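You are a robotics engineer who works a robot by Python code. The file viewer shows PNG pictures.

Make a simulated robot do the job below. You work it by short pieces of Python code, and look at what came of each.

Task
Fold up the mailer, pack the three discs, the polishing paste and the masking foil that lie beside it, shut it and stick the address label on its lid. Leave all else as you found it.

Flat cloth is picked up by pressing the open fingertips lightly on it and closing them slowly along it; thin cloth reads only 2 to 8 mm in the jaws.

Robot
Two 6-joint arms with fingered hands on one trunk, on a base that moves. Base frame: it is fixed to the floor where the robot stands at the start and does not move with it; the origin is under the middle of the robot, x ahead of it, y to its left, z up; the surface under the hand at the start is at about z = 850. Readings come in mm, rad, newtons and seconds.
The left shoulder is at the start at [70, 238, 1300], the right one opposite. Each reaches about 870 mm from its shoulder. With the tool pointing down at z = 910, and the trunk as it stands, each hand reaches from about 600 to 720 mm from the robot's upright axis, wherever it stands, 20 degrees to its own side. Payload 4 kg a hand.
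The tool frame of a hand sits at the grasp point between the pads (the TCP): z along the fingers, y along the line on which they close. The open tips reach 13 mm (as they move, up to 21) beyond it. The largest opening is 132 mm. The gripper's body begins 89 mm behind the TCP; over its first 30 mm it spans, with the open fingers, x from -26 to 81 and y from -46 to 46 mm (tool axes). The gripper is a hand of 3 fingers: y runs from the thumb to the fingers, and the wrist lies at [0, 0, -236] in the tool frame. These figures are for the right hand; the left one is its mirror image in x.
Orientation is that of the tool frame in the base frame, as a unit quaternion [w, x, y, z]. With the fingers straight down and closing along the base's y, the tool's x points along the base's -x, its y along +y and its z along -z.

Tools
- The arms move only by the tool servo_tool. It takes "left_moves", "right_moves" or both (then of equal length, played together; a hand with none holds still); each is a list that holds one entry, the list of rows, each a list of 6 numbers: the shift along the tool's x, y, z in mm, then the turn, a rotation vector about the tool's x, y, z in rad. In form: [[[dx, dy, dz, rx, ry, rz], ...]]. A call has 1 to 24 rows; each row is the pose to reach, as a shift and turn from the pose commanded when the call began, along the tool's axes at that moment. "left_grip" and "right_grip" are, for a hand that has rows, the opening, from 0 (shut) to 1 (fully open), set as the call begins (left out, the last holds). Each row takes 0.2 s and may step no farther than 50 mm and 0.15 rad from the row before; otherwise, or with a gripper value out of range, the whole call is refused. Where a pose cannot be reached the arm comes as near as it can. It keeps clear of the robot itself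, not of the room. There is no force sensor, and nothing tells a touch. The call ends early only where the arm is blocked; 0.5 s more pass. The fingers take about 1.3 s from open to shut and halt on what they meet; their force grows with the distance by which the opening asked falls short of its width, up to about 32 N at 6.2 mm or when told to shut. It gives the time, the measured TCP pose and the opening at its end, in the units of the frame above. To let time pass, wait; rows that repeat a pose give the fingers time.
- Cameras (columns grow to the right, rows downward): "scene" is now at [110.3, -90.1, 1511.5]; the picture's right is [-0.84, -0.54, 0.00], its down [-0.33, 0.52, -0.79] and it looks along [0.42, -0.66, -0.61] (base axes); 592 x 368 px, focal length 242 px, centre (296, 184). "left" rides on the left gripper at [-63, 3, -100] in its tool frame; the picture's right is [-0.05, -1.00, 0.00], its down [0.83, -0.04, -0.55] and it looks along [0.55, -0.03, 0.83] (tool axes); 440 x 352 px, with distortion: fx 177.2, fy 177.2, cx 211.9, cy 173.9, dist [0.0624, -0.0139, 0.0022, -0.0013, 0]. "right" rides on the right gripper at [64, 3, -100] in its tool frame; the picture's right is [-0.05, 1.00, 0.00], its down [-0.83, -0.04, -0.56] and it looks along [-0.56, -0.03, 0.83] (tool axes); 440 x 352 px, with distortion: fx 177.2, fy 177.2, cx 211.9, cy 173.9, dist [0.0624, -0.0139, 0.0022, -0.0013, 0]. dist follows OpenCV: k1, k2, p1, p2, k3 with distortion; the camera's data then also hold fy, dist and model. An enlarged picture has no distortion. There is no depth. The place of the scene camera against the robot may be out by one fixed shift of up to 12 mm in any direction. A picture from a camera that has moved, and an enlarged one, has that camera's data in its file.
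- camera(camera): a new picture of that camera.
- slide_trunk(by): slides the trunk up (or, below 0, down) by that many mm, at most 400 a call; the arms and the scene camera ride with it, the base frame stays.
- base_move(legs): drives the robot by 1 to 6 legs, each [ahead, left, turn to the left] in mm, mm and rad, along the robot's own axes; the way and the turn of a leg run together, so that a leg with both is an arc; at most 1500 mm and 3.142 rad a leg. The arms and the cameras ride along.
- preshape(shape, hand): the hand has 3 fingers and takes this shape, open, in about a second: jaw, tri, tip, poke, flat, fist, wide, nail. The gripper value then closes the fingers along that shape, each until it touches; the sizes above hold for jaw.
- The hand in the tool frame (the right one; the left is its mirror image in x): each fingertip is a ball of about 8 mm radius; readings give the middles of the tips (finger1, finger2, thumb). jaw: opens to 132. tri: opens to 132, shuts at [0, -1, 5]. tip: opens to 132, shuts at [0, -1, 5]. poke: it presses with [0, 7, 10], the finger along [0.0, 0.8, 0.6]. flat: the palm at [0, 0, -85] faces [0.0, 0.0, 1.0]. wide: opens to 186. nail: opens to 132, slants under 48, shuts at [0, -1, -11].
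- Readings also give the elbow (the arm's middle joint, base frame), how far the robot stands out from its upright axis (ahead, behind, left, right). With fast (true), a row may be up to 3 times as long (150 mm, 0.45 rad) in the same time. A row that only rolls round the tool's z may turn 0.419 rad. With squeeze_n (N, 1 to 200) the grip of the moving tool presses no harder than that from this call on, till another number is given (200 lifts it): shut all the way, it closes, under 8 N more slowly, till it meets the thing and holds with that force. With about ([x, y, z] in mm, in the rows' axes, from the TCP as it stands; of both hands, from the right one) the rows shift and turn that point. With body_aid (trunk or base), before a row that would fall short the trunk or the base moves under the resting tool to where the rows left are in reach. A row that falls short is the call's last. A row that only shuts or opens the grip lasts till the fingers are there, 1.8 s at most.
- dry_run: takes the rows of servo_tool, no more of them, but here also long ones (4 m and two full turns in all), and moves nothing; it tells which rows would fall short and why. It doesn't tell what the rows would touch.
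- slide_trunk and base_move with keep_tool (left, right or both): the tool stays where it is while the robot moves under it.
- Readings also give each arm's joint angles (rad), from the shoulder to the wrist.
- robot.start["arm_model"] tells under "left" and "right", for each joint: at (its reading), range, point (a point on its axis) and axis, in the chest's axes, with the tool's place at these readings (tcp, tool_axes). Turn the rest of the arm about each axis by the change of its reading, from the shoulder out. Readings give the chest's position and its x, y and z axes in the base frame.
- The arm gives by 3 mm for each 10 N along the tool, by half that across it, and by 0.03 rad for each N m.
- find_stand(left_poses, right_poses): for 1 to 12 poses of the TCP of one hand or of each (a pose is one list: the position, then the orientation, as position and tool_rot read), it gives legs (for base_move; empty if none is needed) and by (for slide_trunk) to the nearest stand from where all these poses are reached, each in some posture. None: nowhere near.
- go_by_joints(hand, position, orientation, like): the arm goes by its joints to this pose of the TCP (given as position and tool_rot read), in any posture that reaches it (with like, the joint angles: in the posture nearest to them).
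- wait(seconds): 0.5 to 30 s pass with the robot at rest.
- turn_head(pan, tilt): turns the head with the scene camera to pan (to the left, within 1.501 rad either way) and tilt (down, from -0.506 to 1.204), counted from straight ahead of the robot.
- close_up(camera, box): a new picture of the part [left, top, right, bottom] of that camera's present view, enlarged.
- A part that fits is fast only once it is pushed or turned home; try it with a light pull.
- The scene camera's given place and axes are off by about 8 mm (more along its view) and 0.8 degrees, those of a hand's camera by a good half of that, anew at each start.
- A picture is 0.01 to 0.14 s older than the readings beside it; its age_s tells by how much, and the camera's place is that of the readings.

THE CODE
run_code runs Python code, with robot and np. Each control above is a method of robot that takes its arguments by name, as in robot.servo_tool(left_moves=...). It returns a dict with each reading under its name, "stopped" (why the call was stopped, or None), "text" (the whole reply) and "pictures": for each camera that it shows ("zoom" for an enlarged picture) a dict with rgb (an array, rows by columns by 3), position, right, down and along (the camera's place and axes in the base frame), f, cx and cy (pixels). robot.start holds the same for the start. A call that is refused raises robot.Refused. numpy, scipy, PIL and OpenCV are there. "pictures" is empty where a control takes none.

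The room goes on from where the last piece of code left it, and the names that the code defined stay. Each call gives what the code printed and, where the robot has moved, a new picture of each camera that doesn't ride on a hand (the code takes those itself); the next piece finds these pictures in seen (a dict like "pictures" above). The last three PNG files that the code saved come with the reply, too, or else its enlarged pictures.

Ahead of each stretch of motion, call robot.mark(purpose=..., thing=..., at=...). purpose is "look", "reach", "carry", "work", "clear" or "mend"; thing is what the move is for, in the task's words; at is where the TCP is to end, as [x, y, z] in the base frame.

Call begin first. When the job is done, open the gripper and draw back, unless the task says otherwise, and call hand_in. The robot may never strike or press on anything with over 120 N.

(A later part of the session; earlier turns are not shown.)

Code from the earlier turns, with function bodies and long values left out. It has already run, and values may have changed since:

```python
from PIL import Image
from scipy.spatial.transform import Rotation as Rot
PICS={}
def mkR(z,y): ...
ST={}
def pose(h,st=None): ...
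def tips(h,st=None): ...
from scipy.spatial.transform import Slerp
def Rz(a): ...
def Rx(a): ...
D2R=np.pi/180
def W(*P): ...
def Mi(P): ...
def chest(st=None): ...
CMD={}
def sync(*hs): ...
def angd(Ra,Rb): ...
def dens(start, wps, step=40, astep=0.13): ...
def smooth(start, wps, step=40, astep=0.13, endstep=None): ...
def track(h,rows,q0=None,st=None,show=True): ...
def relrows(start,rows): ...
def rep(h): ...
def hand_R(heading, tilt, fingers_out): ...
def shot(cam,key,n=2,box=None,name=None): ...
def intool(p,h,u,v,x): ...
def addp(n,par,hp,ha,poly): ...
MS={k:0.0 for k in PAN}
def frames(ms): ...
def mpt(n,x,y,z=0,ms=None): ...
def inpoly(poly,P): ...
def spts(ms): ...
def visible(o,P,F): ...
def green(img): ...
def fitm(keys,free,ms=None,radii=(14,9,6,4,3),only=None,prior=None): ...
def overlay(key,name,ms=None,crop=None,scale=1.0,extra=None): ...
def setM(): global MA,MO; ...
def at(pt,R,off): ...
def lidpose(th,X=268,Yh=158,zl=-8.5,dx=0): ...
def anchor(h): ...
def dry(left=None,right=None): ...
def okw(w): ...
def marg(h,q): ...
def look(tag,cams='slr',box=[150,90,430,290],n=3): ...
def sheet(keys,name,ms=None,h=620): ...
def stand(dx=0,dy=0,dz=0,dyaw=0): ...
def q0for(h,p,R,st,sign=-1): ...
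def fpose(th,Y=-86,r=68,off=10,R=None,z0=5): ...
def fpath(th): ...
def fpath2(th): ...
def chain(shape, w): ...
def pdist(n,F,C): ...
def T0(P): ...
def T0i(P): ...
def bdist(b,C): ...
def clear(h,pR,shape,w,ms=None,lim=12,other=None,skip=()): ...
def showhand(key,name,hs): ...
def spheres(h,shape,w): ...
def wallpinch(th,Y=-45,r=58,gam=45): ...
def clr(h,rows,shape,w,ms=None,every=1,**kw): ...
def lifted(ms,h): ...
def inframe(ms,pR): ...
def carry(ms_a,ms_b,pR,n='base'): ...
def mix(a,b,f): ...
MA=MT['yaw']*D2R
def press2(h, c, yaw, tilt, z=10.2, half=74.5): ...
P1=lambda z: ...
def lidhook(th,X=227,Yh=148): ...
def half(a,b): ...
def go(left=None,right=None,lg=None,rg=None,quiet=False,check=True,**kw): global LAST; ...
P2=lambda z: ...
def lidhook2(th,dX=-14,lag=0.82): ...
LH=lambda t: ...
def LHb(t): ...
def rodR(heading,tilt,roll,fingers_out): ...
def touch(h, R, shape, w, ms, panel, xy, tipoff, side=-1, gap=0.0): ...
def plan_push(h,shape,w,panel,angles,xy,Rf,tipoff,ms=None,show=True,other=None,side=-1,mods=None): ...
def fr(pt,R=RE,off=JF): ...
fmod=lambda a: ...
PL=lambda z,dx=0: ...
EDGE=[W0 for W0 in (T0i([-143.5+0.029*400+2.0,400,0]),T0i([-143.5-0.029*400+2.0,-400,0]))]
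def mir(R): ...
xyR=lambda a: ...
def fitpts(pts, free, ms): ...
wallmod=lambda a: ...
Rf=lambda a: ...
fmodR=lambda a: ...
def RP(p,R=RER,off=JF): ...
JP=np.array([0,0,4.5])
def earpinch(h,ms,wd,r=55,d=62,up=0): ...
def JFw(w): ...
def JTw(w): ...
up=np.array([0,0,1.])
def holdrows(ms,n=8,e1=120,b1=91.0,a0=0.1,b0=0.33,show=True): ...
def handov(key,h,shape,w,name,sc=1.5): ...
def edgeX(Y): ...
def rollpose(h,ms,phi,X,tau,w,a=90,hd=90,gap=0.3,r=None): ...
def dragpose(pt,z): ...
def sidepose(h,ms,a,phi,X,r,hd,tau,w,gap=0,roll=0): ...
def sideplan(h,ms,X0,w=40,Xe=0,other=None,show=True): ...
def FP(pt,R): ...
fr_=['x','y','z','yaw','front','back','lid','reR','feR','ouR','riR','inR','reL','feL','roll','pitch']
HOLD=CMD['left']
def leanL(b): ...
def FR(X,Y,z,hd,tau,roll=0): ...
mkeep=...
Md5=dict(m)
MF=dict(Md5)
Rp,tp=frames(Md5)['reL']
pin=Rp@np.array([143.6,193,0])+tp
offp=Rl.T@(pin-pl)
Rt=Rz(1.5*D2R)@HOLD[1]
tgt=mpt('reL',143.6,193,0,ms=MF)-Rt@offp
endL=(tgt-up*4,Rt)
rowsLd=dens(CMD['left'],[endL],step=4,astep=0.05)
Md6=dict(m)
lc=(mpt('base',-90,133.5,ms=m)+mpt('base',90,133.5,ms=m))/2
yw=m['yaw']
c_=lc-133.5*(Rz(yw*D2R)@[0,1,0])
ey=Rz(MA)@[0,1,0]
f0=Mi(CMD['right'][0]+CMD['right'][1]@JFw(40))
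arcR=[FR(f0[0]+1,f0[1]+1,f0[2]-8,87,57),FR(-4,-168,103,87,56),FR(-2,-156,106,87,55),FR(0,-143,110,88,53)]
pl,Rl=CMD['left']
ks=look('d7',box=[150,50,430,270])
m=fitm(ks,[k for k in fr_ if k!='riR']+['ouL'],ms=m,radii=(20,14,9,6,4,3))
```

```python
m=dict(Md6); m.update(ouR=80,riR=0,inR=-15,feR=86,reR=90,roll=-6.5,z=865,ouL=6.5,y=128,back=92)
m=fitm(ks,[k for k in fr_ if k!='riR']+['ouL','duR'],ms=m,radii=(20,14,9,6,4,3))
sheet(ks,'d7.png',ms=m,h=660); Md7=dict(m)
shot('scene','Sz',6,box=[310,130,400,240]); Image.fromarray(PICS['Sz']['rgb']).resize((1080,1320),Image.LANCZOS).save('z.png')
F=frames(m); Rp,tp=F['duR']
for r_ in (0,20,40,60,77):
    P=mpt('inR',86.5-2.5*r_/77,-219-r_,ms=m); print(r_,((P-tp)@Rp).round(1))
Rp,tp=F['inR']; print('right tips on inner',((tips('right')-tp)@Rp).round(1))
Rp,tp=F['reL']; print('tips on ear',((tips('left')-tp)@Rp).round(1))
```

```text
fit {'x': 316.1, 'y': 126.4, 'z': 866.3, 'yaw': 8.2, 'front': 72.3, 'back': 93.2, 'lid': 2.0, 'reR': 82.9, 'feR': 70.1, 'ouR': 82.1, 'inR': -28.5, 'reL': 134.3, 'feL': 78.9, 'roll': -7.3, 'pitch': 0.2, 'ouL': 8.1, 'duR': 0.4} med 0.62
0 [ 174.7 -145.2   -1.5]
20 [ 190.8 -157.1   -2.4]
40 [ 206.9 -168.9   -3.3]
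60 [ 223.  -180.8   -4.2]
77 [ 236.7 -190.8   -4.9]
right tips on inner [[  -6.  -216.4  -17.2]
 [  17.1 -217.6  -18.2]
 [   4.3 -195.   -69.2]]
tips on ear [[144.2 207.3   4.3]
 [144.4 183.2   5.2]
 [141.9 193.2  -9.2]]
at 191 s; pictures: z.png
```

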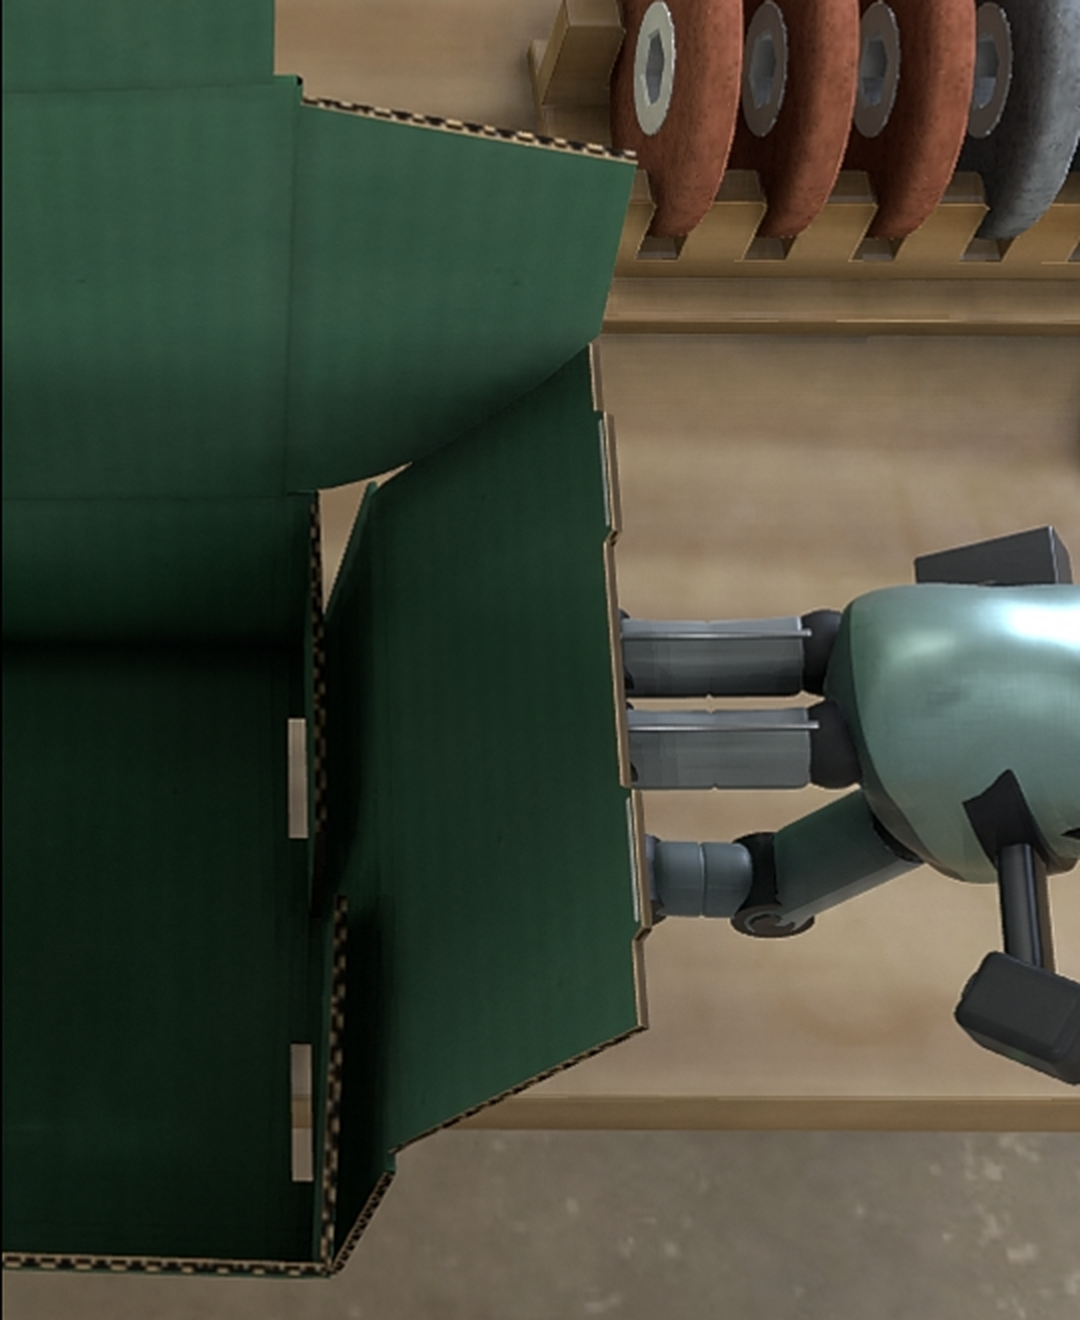

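View /workdir/runs/start0/d7.png

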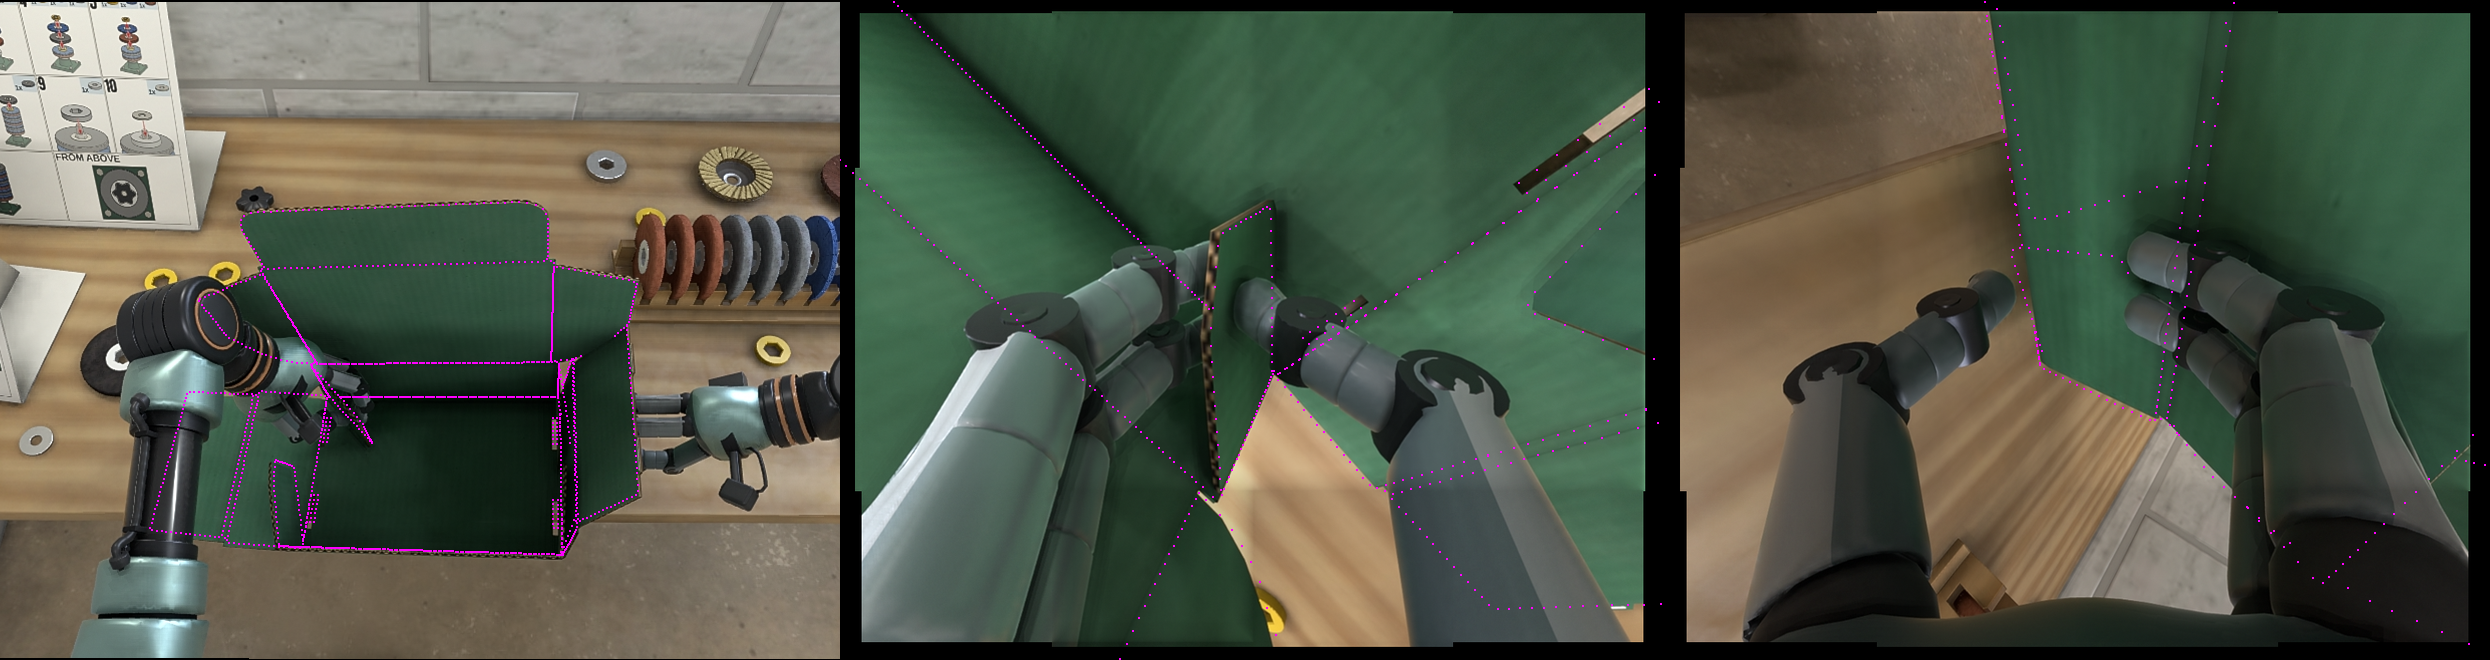

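```python
m=Md7
lc=(mpt('base',-90,133.5,ms=m)+mpt('base',90,133.5,ms=m))/2; yw=m['yaw']; c_=lc-133.5*(Rz(yw*D2R)@[0,1,0])
MS.update(m); MS.update(x=c_[0],y=c_[1],z=851.7,roll=0,pitch=0,ouL=0,reR=90,feR=80); setM(); ex=Rz(MA)@[1,0,0]; ey=Rz(MA)@[0,1,0]
p,R=CMD['right']; CMD['right']=(p+Rz(MA)@np.array([1,-1.5,0.5]),R)
f0=Mi(CMD['right'][0]+CMD['right'][1]@JFw(40)); print(f0)
arcR=[FR(0,f0[1]-12,104,88,54),FR(0,f0[1]-28,101,88,56),FR(0,-192,103,88,58),FR(0,-203,106,88,59)]
robot.mark(purpose='mend',thing='mailer: right side wall',at=arcR[-1][0].round().tolist())
go(right=arcR); rep('left')
ks=look('d8',box=[150,50,430,270])
m=dict(MS); m.update(ouR=62,riR=0,inR=0,reL=128)
m=fitm(ks,[k for k in fr_ if k!='riR']+['ouL'],ms=m,radii=(20,14,9,6,4,3))
sheet(ks,'d8.png',ms=m,h=660)
```

```text
[   3.98 -145.06  110.5 ]
right t 192.3 M pos [   0.9 -223.    85.2] err [ 1.6 -1.4  1.3] rot err [-0.003, 0.006, -0.003] w 41.1 tips [[-9.7, -203.3, 108.2], [12.9, -203.6, 106.3], [0.4, -234.3, 57.8]]
left t 192.3 M pos [38.4 94.4 51.9] err [ 0.5 -1.4  1.8] rot err [0.0, -0.004, 0.003] w 2.0 tips [[34.9, 78.3, 51.4], [53.6, 93.9, 49.4], [35.4, 98.3, 48.6]]
fit {'x': 314.1, 'y': 125.5, 'z': 849.8, 'yaw': 7.5, 'front': 73.8, 'back': 92.6, 'lid': 1.8, 'reR': 89.7, 'feR': 81.4, 'ouR': 61.5, 'inR': 4.9, 'reL': 131.1, 'feL': 75.1, 'roll': -0.0, 'pitch': 0.9, 'ouL': 1.9} med 0.54
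at 192 s; pictures: scene
```

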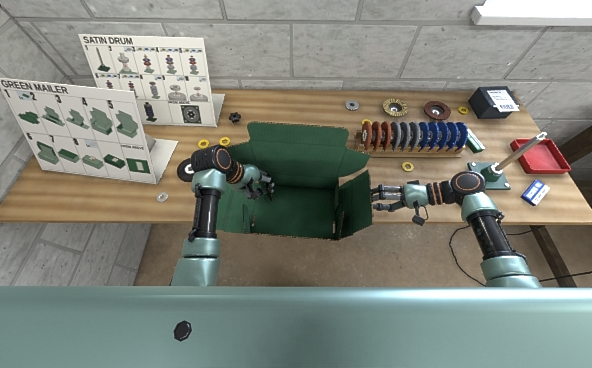

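View /workdir/runs/start0/d8.png

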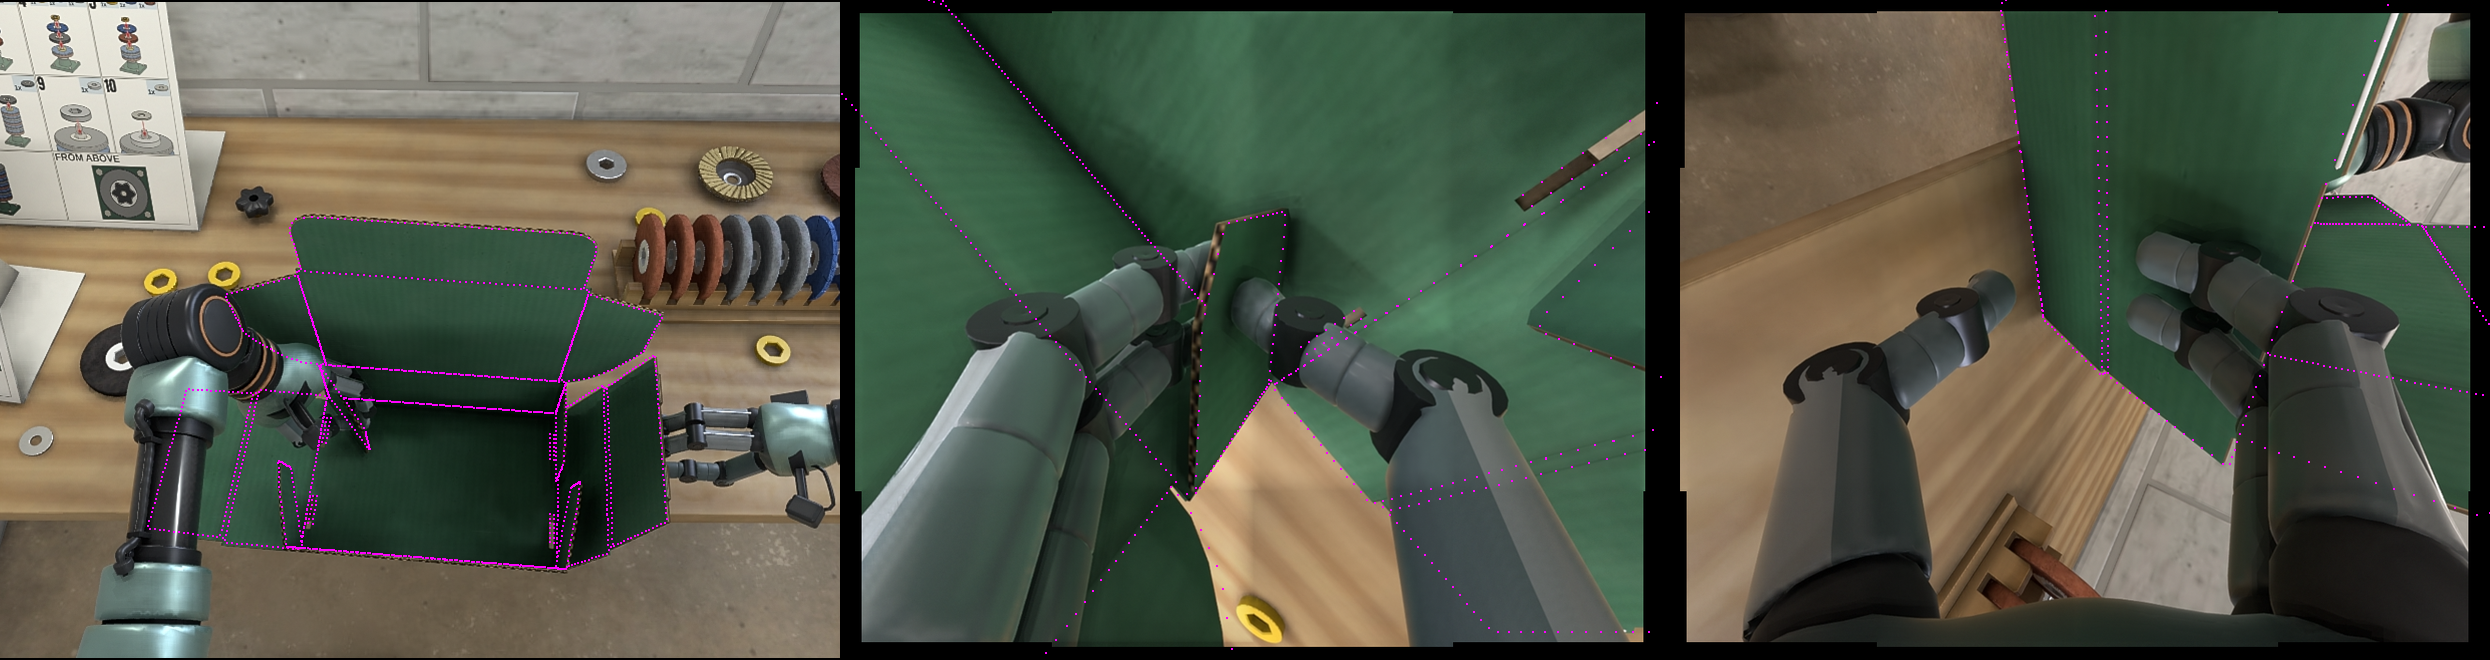

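```python
MS.update(m); MS.update(z=851.4,roll=0,pitch=0,ouL=0.5,back=93.3); setM(); ex=Rz(MA)@[1,0,0]; ey=Rz(MA)@[0,1,0]
Rp,tp=frames(MS)['inR']; print('right tips on inner',((tips('right')-tp)@Rp).round(1)); print(ST['right_fingertips'])
hold0=(CMD['left'][0]+up*1.5,CMD['left'][1]); HOLD=CMD['left']
rowsLu=[hold0]+[leanL(b) for b in (90,87)]
mb_=dict(MS); mb_['back']=87
rowsRu=[];
for a,phi,r_,tau in [(66,4,42,58),(73,5,41,57),(80,6,40,56),(86,7,39,54),(90,10,39,52)]:
    pR,mm,who,d=sidepose('right',mb_,a,phi,0,r_,88,tau,41); rowsRu.append(pR)
    Rp,tp=frames(mm)['duR']
    print(a,who,round(d),Mi(pR[0]+pR[1]@JFw(41)).round(),((mpt('inR',84,-296,ms=mm)-tp)@Rp).round(1),clear('right',pR,'jaw',41,mm,lim=12,skip=('inR',)))
print(Mi(CMD['right'][0]+CMD['right'][1]@JFw(41)).round())
track('left',rowsLu); track('right',rowsRu)
robot.mark(purpose='work',thing='mailer: right side wall',at=rowsRu[-1][0].round().tolist())
go(left=rowsLu,right=[CMD['right']]*3+rowsRu)
ks=look('d9',box=[150,50,430,270])
m=fitm(ks,[k for k in fr_ if k!='riR']+['ouL'],ms=mm,radii=(20,14,9,6,4,3))
sheet(ks,'d9.png',ms=m,h=660)
```

```text
right tips on inner [[  -5.3 -259.9  -14.4]
 [  17.3 -258.2  -15.2]
 [   5.2 -226.1  -62.9]]
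[[11.5, 29.6, 4.6], [-11.1, 28.4, 6.0], [-0.1, -29.3, 4.5]]
66 f1tip 10 [  -0. -192.  116.] [ 240.4 -194.5   11.1] []
73 f1tip 10 [  -0. -177.  121.] [ 247.  -174.3   11.4] []
80 f1tip 10 [   0. -161.  125.] [ 250.9 -153.5   11.6] []
86 f1tip 10 [  -0. -147.  126.] [ 252.1 -135.2   11.8] []
90 f1tip 10 [   0. -136.  127.] [ 251.2 -119.7   11.9] []
[   4. -203.  106.]
left rows 3 err 0.0 min margin 0.02 at 0 [ 0.09 -0.12  0.    1.65  0.33 -1.56 -0.96] max step 0.06 end [ 0.18 -0.12  0.    1.56  0.32 -1.66 -0.91]
right rows 5 err 0.0 min margin 0.48 at 4 [-0.05  0.34  0.    1.73  1.24 -1.5  -1.39] max step 0.08 end [-0.05  0.34  0.    1.73  1.24 -1.5  -1.39]
left t 194.4 M pos [44.7 94.8 57.5] err [-0.2 -0.9  0.6] rot err [0.001, -0.0, 0.003] w 1.3 tips [[41.2, 78.6, 57.0], [59.5, 94.6, 53.3], [41.1, 98.1, 53.6]]
right t 194.4 M pos [   0.9 -156.4  106.8] err [ 1.7  1.3 -0.2] rot err [-0.002, 0.009, -0.01] w 40.3 tips [[-10.2, -134.1, 125.7], [13.2, -134.7, 125.3], [0.1, -170.9, 81.0]]
fit {'x': 311.8, 'y': 127.2, 'z': 850.9, 'yaw': 6.6, 'front': 73.7, 'back': 86.1, 'lid': 2.9, 'reR': 83.8, 'feR': 91.3, 'ouR': 92.9, 'inR': -2.6, 'reL': 130.7, 'feL': 75.0, 'roll': -0.3, 'pitch': 1.0, 'ouL': 1.6} med 0.59
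at 194 s; pictures: scene
```

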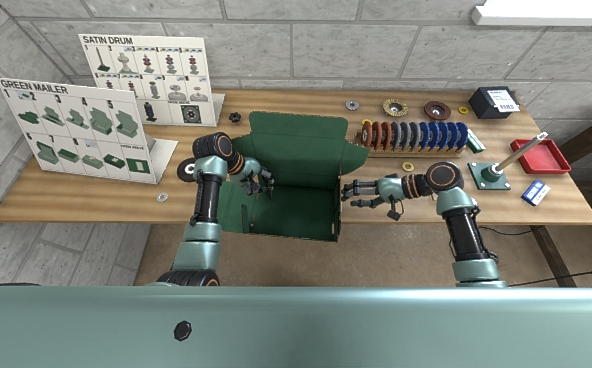

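View /workdir/runs/start0/d9.png

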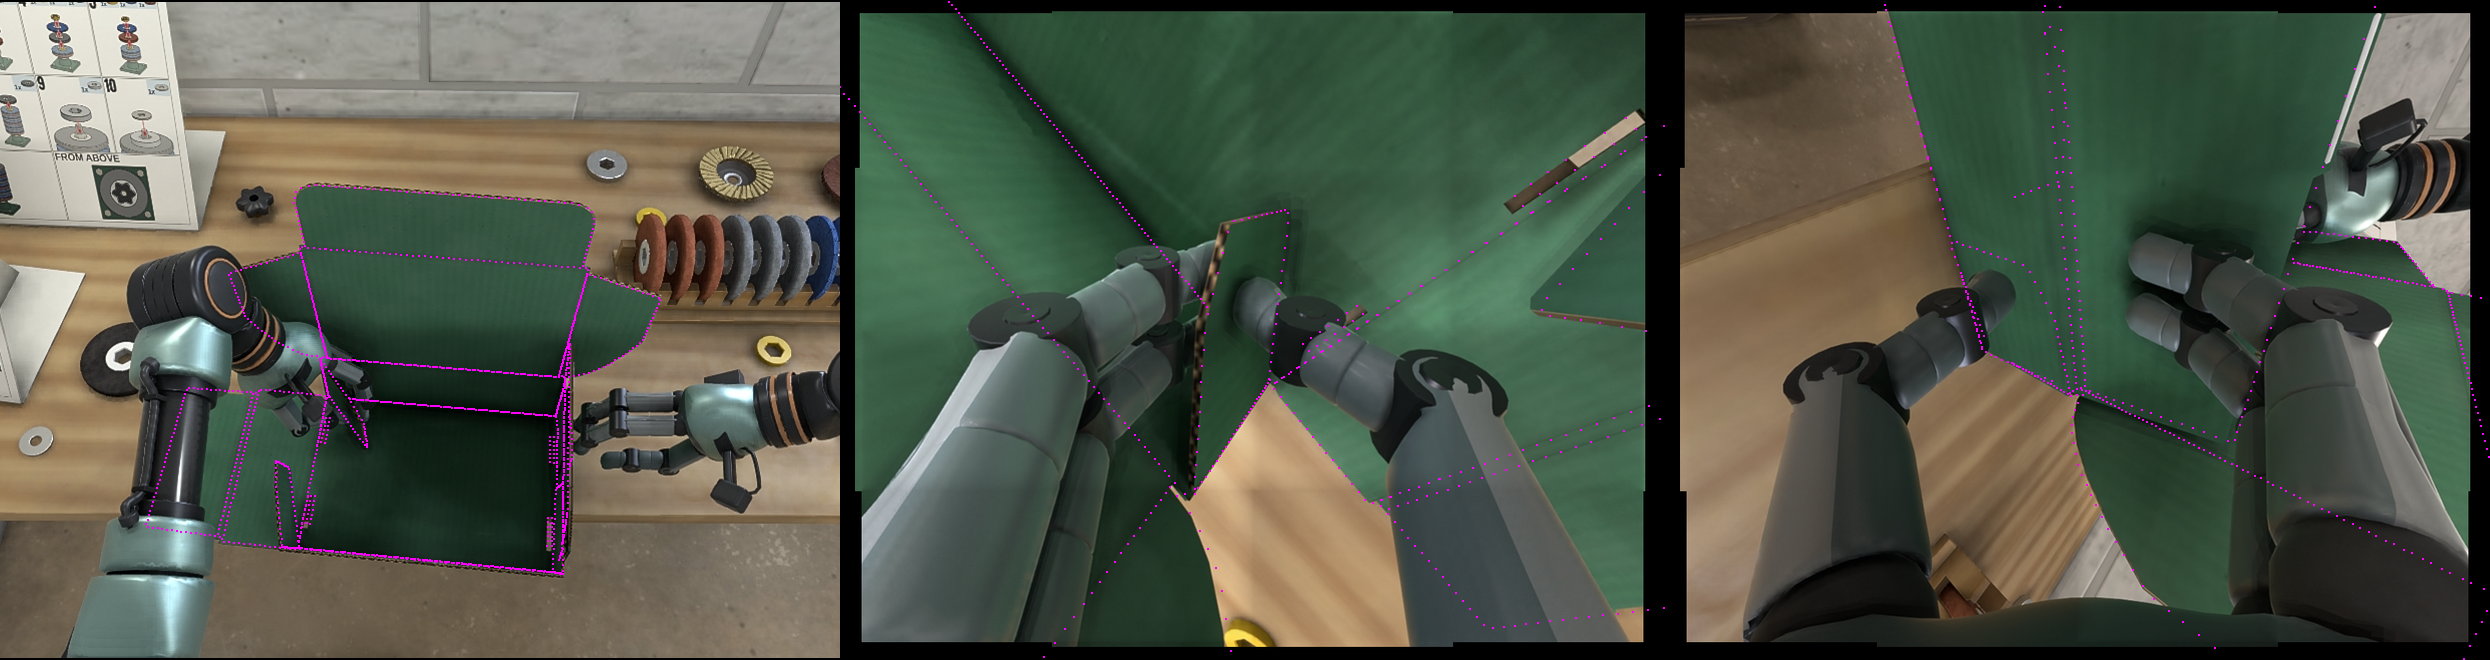

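```python
MS.update(m); MS.update(z=851.4,roll=0,pitch=0,ouL=0.5,back=87,reR=90,feR=90,ouR=91); setM(); ex=Rz(MA)@[1,0,0]; ey=Rz(MA)@[0,1,0]
e0,e1=Mi(EDGE[0]),Mi(EDGE[1]); print([(Y,round(edgeX(Y),1)) for Y in (-133,0,133,296)], Mi(chest()[0]).round())
Rp,tp=frames(MS)['inR']; print('right tips on inner',((tips('right')-tp)@Rp).round(1))
rowsB=[];mB=[]
for phi,X,r_,tau in [(18,4,39,49),(32,7,39,46),(46,10,38,42),(60,12,37,38),(74,13,36,33)]:
    pR,mm,who,d=sidepose('right',MS,91,phi,X,r_,89,tau,40); rowsB.append(pR); mB.append(mm)
    print(phi,who,round(d),Mi(pR[0]+pR[1]@JFw(40)).round(),Mi(pR[0]+pR[1]@JTw(40)).round(),clear('right',pR,'jaw',40,mm,lim=12,skip=('inR',))[:3])
rowsC=[];mC=[]
for phi,tau in [(88,29),(102,25),(115,22),(127,21),(137,20.5),(144,20.5)]:
    pR,mm,r_=rollpose('right',MS,phi,14,tau,40,a=90.5); rowsC.append(pR); mC.append(mm)
    print(phi,'r %.0f'%r_,Mi(pR[0]+pR[1]@JFw(40)).round(),Mi(pR[0]+pR[1]@JTw(40)).round(),clear('right',pR,'jaw',40,mm,lim=12)[:4])
Q,e=track('right',rowsB+rowsC); print(Q[:,1].round(2))
```

```text
[(-133, np.float64(-26.5)), (0, np.float64(-38.9)), (133, np.float64(-51.3)), (296, np.float64(-66.4))] [-428.  -44.  549.]
right tips on inner [[  -6.  -257.5   -7. ]
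 [  17.4 -257.1   -7.1]
 [   4.9 -210.7  -40.9]]
18 f1tip 10 [   4. -128.  127.] [   3. -165.   84.] []
32 f1tip 9 [   7. -117.  125.] [   6. -157.   84.] []
46 f1tip 9 [  10. -109.  120.] [   9. -151.   82.] [(9.1, 'thtip', 'ouR'), (9.1, 'thtip', 'riR')]
60 f1tip 9 [  12. -101.  113.] [  11. -147.   78.] [(4.4, 'thtip', 'ouR'), (4.9, 'thtip', 'riR'), (9.6, 'thtip', 'reR')]
74 f1tip 9 [ 13. -96. 104.] [  12. -144.   74.] [(1.9, 'thtip', 'ouR'), (4.5, 'thtip', 'riR'), (5.6, 'thtip', 'reR')]
88 r 35 [ 14. -94.  96.] [  14. -144.   69.] [(0.2, 'f1tip', 'inR'), (0.9, 'thtip', 'ouR'), (2.8, 'thtip', 'reR'), (7.1, 'thtip', 'riR')]
102 r 35 [ 14. -92.  87.] [  14. -144.   63.] [(0.2, 'f2tip', 'inR'), (0.9, 'thtip', 'ouR'), (2.8, 'thtip', 'reR'), (10.4, 'thd', 'riR')]
115 r 36 [ 14. -91.  78.] [  14. -144.   56.] [(0.2, 'f2tip', 'inR'), (0.8, 'thtip', 'ouR'), (2.8, 'thtip', 'reR')]
127 r 39 [ 14. -90.  68.] [  14. -144.   48.] [(0.2, 'f1tip', 'inR'), (0.7, 'thtip', 'ouR'), (2.8, 'thtip', 'reR')]
137 r 44 [ 14. -90.  58.] [  14. -144.   38.] [(0.1, 'f1tip', 'inR'), (0.6, 'thtip', 'ouR'), (2.8, 'thtip', 'reR')]
144 r 49 [ 14. -90.  48.] [  14. -144.   29.] [(0.1, 'f1tip', 'inR'), (0.6, 'thtip', 'ouR'), (2.8, 'thtip', 'reR')]
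right rows 11 err 0.0 min margin 0.01 at 9 [ 0.04 -0.13  0.    1.74  0.23 -1.75 -1.43] max step 0.16 end [ 0.04 -0.13  0.    1.72  0.24 -1.72 -1.43]
[ 0.31  0.25  0.19  0.12  0.04 -0.01 -0.07 -0.11 -0.12 -0.13 -0.13]
at 194 s; pictures: none, as the robot has not moved
```

```python
pl,Rl=CMD['left']
robot.mark(purpose='work',thing='mailer: right inner wall',at=rowsC[0][0].round().tolist())
go(left=[(pl-up*0.7-ex*0.6,Rl),(pl-up*1.4-ex*1.3,Rl)],right=rowsB+rowsC[:1])
ks=look('e0',box=[150,50,430,270])
m=fitm(ks,fr_+['ouL'],ms=mC[0],radii=(14,9,6,4,3))
sheet(ks,'e0.png',ms=m,h=660)
shot('scene','Sz',6,box=[290,150,400,250]); Image.fromarray(PICS['Sz']['rgb']).resize((1100,1000),Image.LANCZOS).save('z.png')
```

```text
left t 196.2 M pos [44.7 94.3 57.4] err [ 0.5 -0.2  1.9] rot err [0.002, -0.002, 0.004] w 1.3 tips [[41.4, 78.0, 56.9], [59.5, 94.2, 53.2], [41.0, 97.5, 53.5]]
right t 196.2 M pos [  14.3 -119.7   89.6] err [0.3 1.2 3.3] rot err [0.0, 0.004, -0.003] w 40.9 tips [[3.2, -91.6, 100.1], [27.0, -91.6, 98.8], [14.2, -143.2, 71.5]]
fit {'x': 310.6, 'y': 128.6, 'z': 848.9, 'yaw': 6.6, 'front': 74.9, 'back': 85.6, 'lid': 2.5, 'reR': 96.9, 'feR': 87.5, 'ouR': 88.3, 'riR': 25.2, 'inR': 60.2, 'reL': 131.0, 'feL': 79.7, 'roll': 0.0, 'pitch': 2.1, 'ouL': 1.0} med 0.63
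at 196 s; pictures: scene, z.png
```

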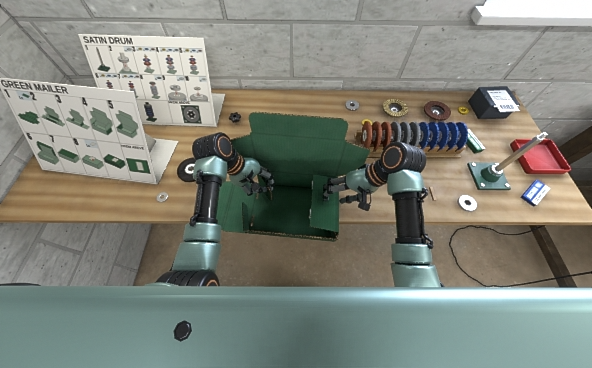

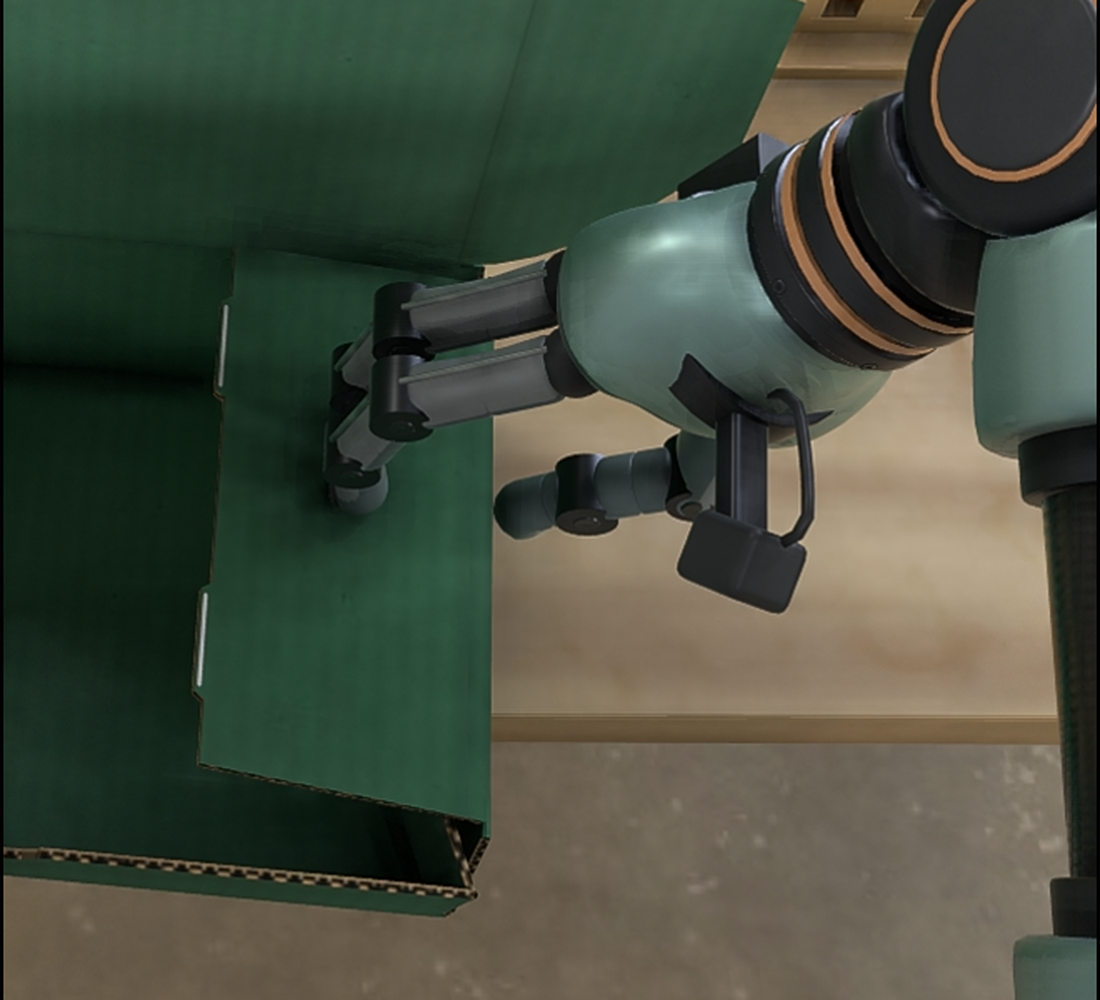

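View /workdir/runs/start0/e0.png

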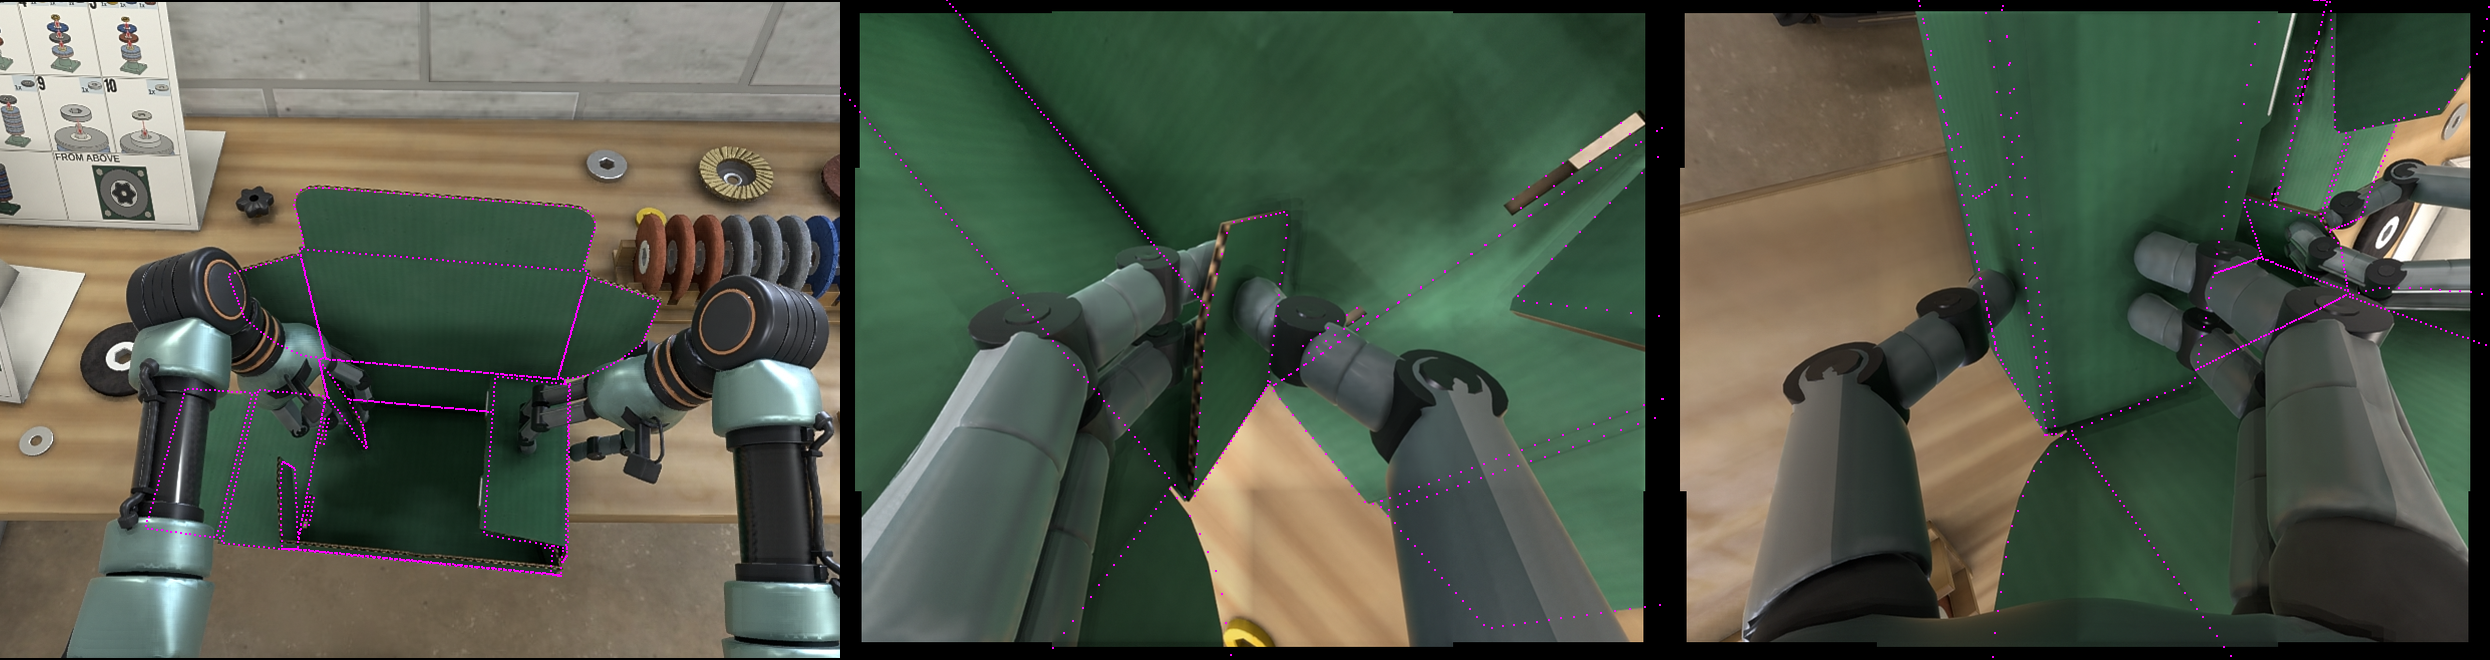

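```python
m.update(feR=107); m=fitm(ks,['feR','front'],ms=m,radii=(6,4,3),only=['feR','front'])
MS.update(x=311.0,y=128.2,yaw=6.6); setM()
rowsC=[];mC=[]
for phi,tau in [(98,26),(108,23.5),(118,22),(127,21)]:
    pR,mm,r_=rollpose('right',MS,phi,14,tau,41,a=90.5); rowsC.append(pR); mC.append(mm)
Q,e=track('right',rowsC)
go(right=rowsC); rep('left')
ks=look('e1',box=[150,50,430,270])
mm=dict(mC[-1]); mm.update(front=83,feR=97,riR=50,inR=72)
m=fitm(ks,fr_+['ouL'],ms=mm,radii=(14,9,6,4,3))
sheet(ks,'e1.png',ms=m,h=660)
shot('scene','Sz',6,box=[290,150,400,250]); Image.fromarray(PICS['Sz']['rgb']).resize((1100,1000),Image.LANCZOS).save('z.png')
```

```text
fit {'feR': 132.3, 'front': 74.9} med 0.50
right rows 4 err 0.0 min margin 0.01 at 3 [ 0.05 -0.13  0.    1.77  0.24 -1.77 -1.42] max step 0.09 end [ 0.05 -0.13  0.    1.77  0.24 -1.77 -1.42]
right t 197.5 M pos [  14.9 -117.1   70.7] err [0.9 1.2 9.7] rot err [0.022, -0.003, -0.006] w 42.8 tips [[2.4, -88.2, 78.4], [27.1, -87.5, 77.5], [14.1, -143.0, 55.6]]
left t 197.5 M pos [45.8 94.5 55.5] err [ 1.   1.1 -0. ] rot err [0.002, -0.002, 0.004] w 1.1 tips [[42.5, 78.2, 55.0], [60.5, 94.4, 51.3], [42.1, 98.9, 51.6]]
fit {'x': 310.1, 'y': 127.9, 'z': 850.0, 'yaw': 6.4, 'front': 93.9, 'back': 86.1, 'lid': 3.4, 'reR': 500.1, 'feR': 86.1, 'ouR': 89.3, 'riR': 15.3, 'inR': 98.5, 'reL': 129.8, 'feL': 74.4, 'roll': -0.0, 'pitch': 1.1, 'ouL': 1.4} med 0.71
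at 197 s; pictures: scene, z.png
```

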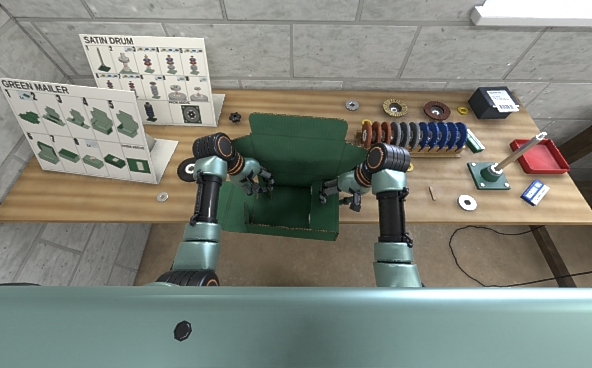

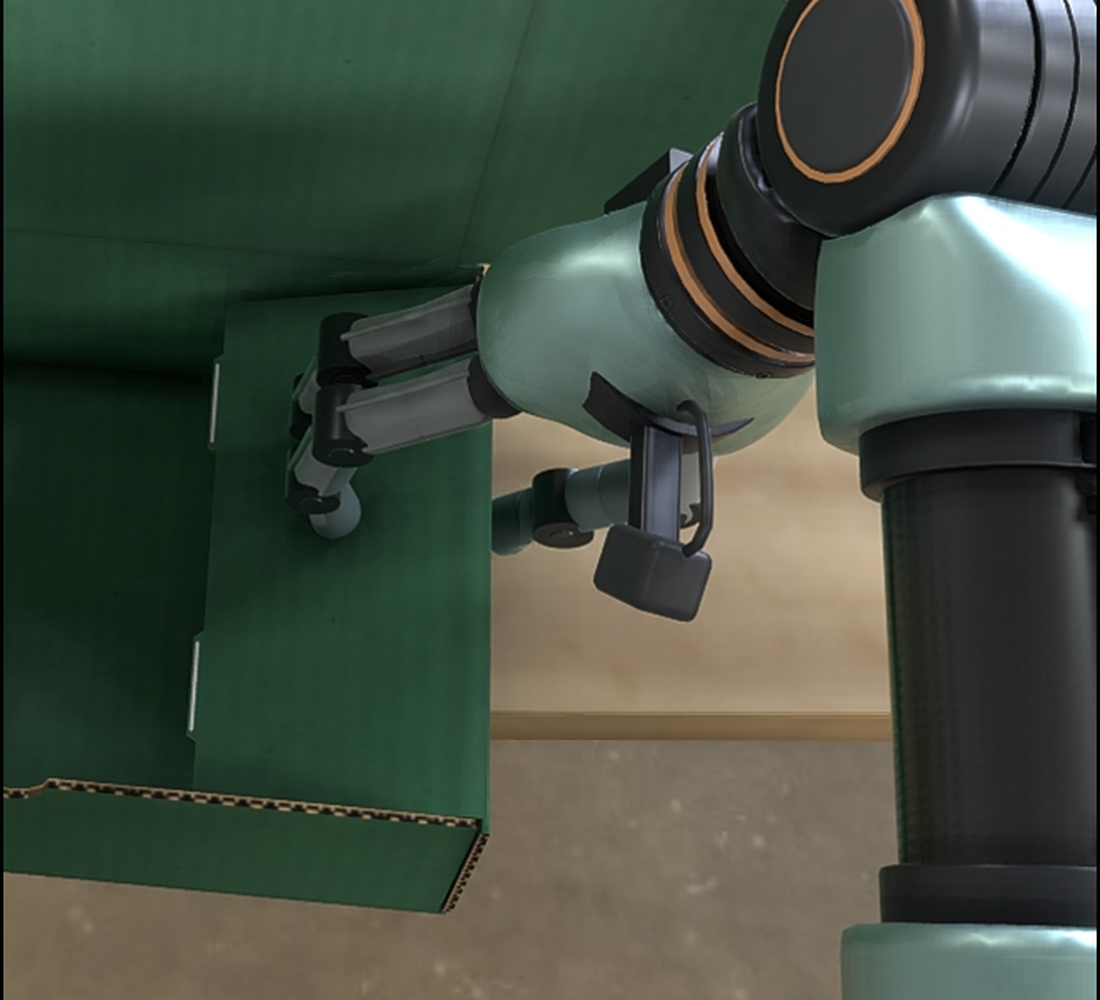

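View /workdir/runs/start0/e1.png

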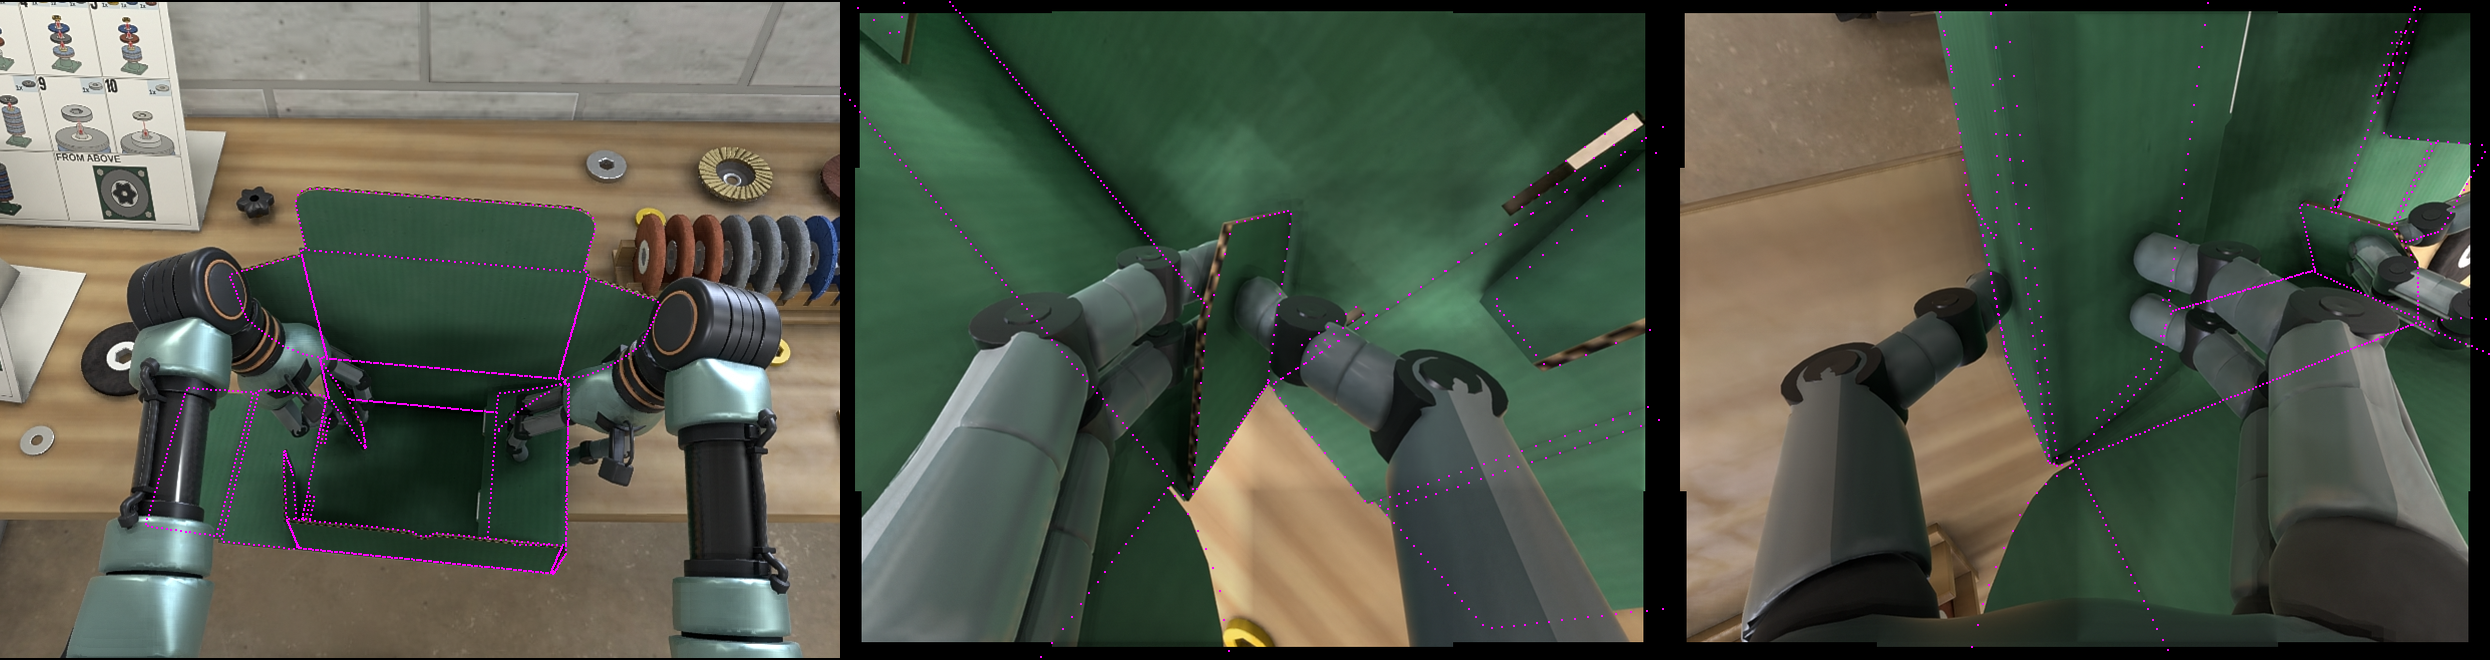

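```python
MS.update(x=310.6,y=128.0,yaw=6.5,front=93,back=86,lid=3,feL=74.5,reL=130,ouR=89.5,riR=35,inR=73,feR=130,reR=90); setM(); ex=Rz(MA)@[1,0,0]; ey=Rz(MA)@[0,1,0]
m=fitm(['Se1','Le1'],['feL','front'],ms=MS,radii=(6,4,3),only=['feL','front'])
def fepinch(h,ms,wd,r=54,d=60):
    n='feL' if h=='left' else 'feR'; sg=1 if h=='left' else -1
    Rp,tp=frames(ms)[n]; wd=np.r_[wd[:2],np.sqrt(1-wd[0]**2-wd[1]**2)]
    z=-Rz(MA)@wd; R=mkR(z,Rp[:,2]); sk=np.degrees(np.arcsin(z@Rp[:,2]))
    return (Rp@np.array([-90-r,sg*(131+d),-0.5])+tp-R@JP,R),sk
mA=dict(MS); mA['front']=92; mA['feL']=m['feL']
pF,sk=fepinch('left',mA,(-0.08,0.24)); print(sk,Mi(pF[0]))
preF=(pF[0]-pF[1][:,2]*36,pF[1])
pl,Rl=CMD['left']; Rm=Slerp([0,1],Rot.from_matrix([Rl,pF[1]]))
pathL=smooth(CMD['left'],[(pl+up*22+ey*12-ex*4,Rl),(W(25,128,108),Rm(0.35).as_matrix()),(W(-15,152,104),Rm(0.85).as_matrix()),preF],step=18,astep=0.13)
mB_=dict(mA); mB_.update(reL=76,back=81)
for i,pp in enumerate(pathL): print(i,Mi(pp[0]).round(),clear('left',pp,'jaw',26,mB_,lim=12)[:3])
print(clear('left',pF,'jaw',26,mB_,lim=20))
Q,e=track('left',pathL+[pF])
```

```text
fit {'feL': 76.3, 'front': 91.9} med 0.99
15.078447873428413 [-30.35 146.82  57.69]
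0 [ 43. 102.  71.] [(5.2, 'thm', 'reL')]
1 [ 39. 110.  85.] [(8.8, 'thd', 'reL')]
2 [ 34. 118.  99.] [(11.5, 'thtip', 'reL')]
3 [ 24. 129. 108.] []
4 [ 11. 139. 107.] []
5 [ -4. 148. 106.] []
6 [-20. 153. 102.] []
7 [-33. 155.  93.] []
[(11.4, 'thtip', 'feL')]
left rows 9 err 0.0 min margin 0.03 at 0 [ 0.18 -0.11  0.    1.61  0.34 -1.71 -0.89] max step 0.11 end [-0.03 -0.1   0.    1.86  0.15 -1.78 -1.4 ]
at 197 s; pictures: none, as the robot has not moved
```

```python
pr,Rr=CMD['right']; pl,Rl=CMD['left']
robot.mark(purpose='mend',thing='mailer: front wall',at=pF[0].round().tolist())
go(left=[(pl+up*0.5,Rl),(pl+up*1.5,Rl)]+pathL,right=[(pr+up*3,Rr),(pr+up*5.5,Rr)],lg=26/132)
ks=look('e2',box=[150,50,430,270])
m=fitm(ks,['x','y','yaw','front','back','lid','ouR','inR','reL','feL'],ms=mB_,radii=(14,9,6,4,3))
sheet(ks,'e2.png',ms=m,h=660)
```

```text
left t 200.5 M pos [-31.8 155.1  92.4] err [ 1.4 -0.4 -0.1] rot err [0.0, 0.0, 0.007] w 26.0 tips [[-38.7, 131.6, 92.3], [-14.5, 137.3, 93.1], [-36.6, 173.8, 82.6]]
right t 200.5 M pos [  15.6 -117.    71.2] err [0.9 1.1 4.7] rot err [0.012, 0.004, -0.007] w 41.6 tips [[3.9, -87.9, 78.1], [27.7, -87.3, 77.6], [14.8, -143.2, 56.6]]
fit {'x': 311.6, 'y': 127.2, 'yaw': 6.4, 'front': 90.5, 'back': 88.5, 'lid': 1.5, 'ouR': 90.3, 'inR': 69.9, 'reL': 76.1, 'feL': 76.2} med 0.94
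at 201 s; pictures: scene
```

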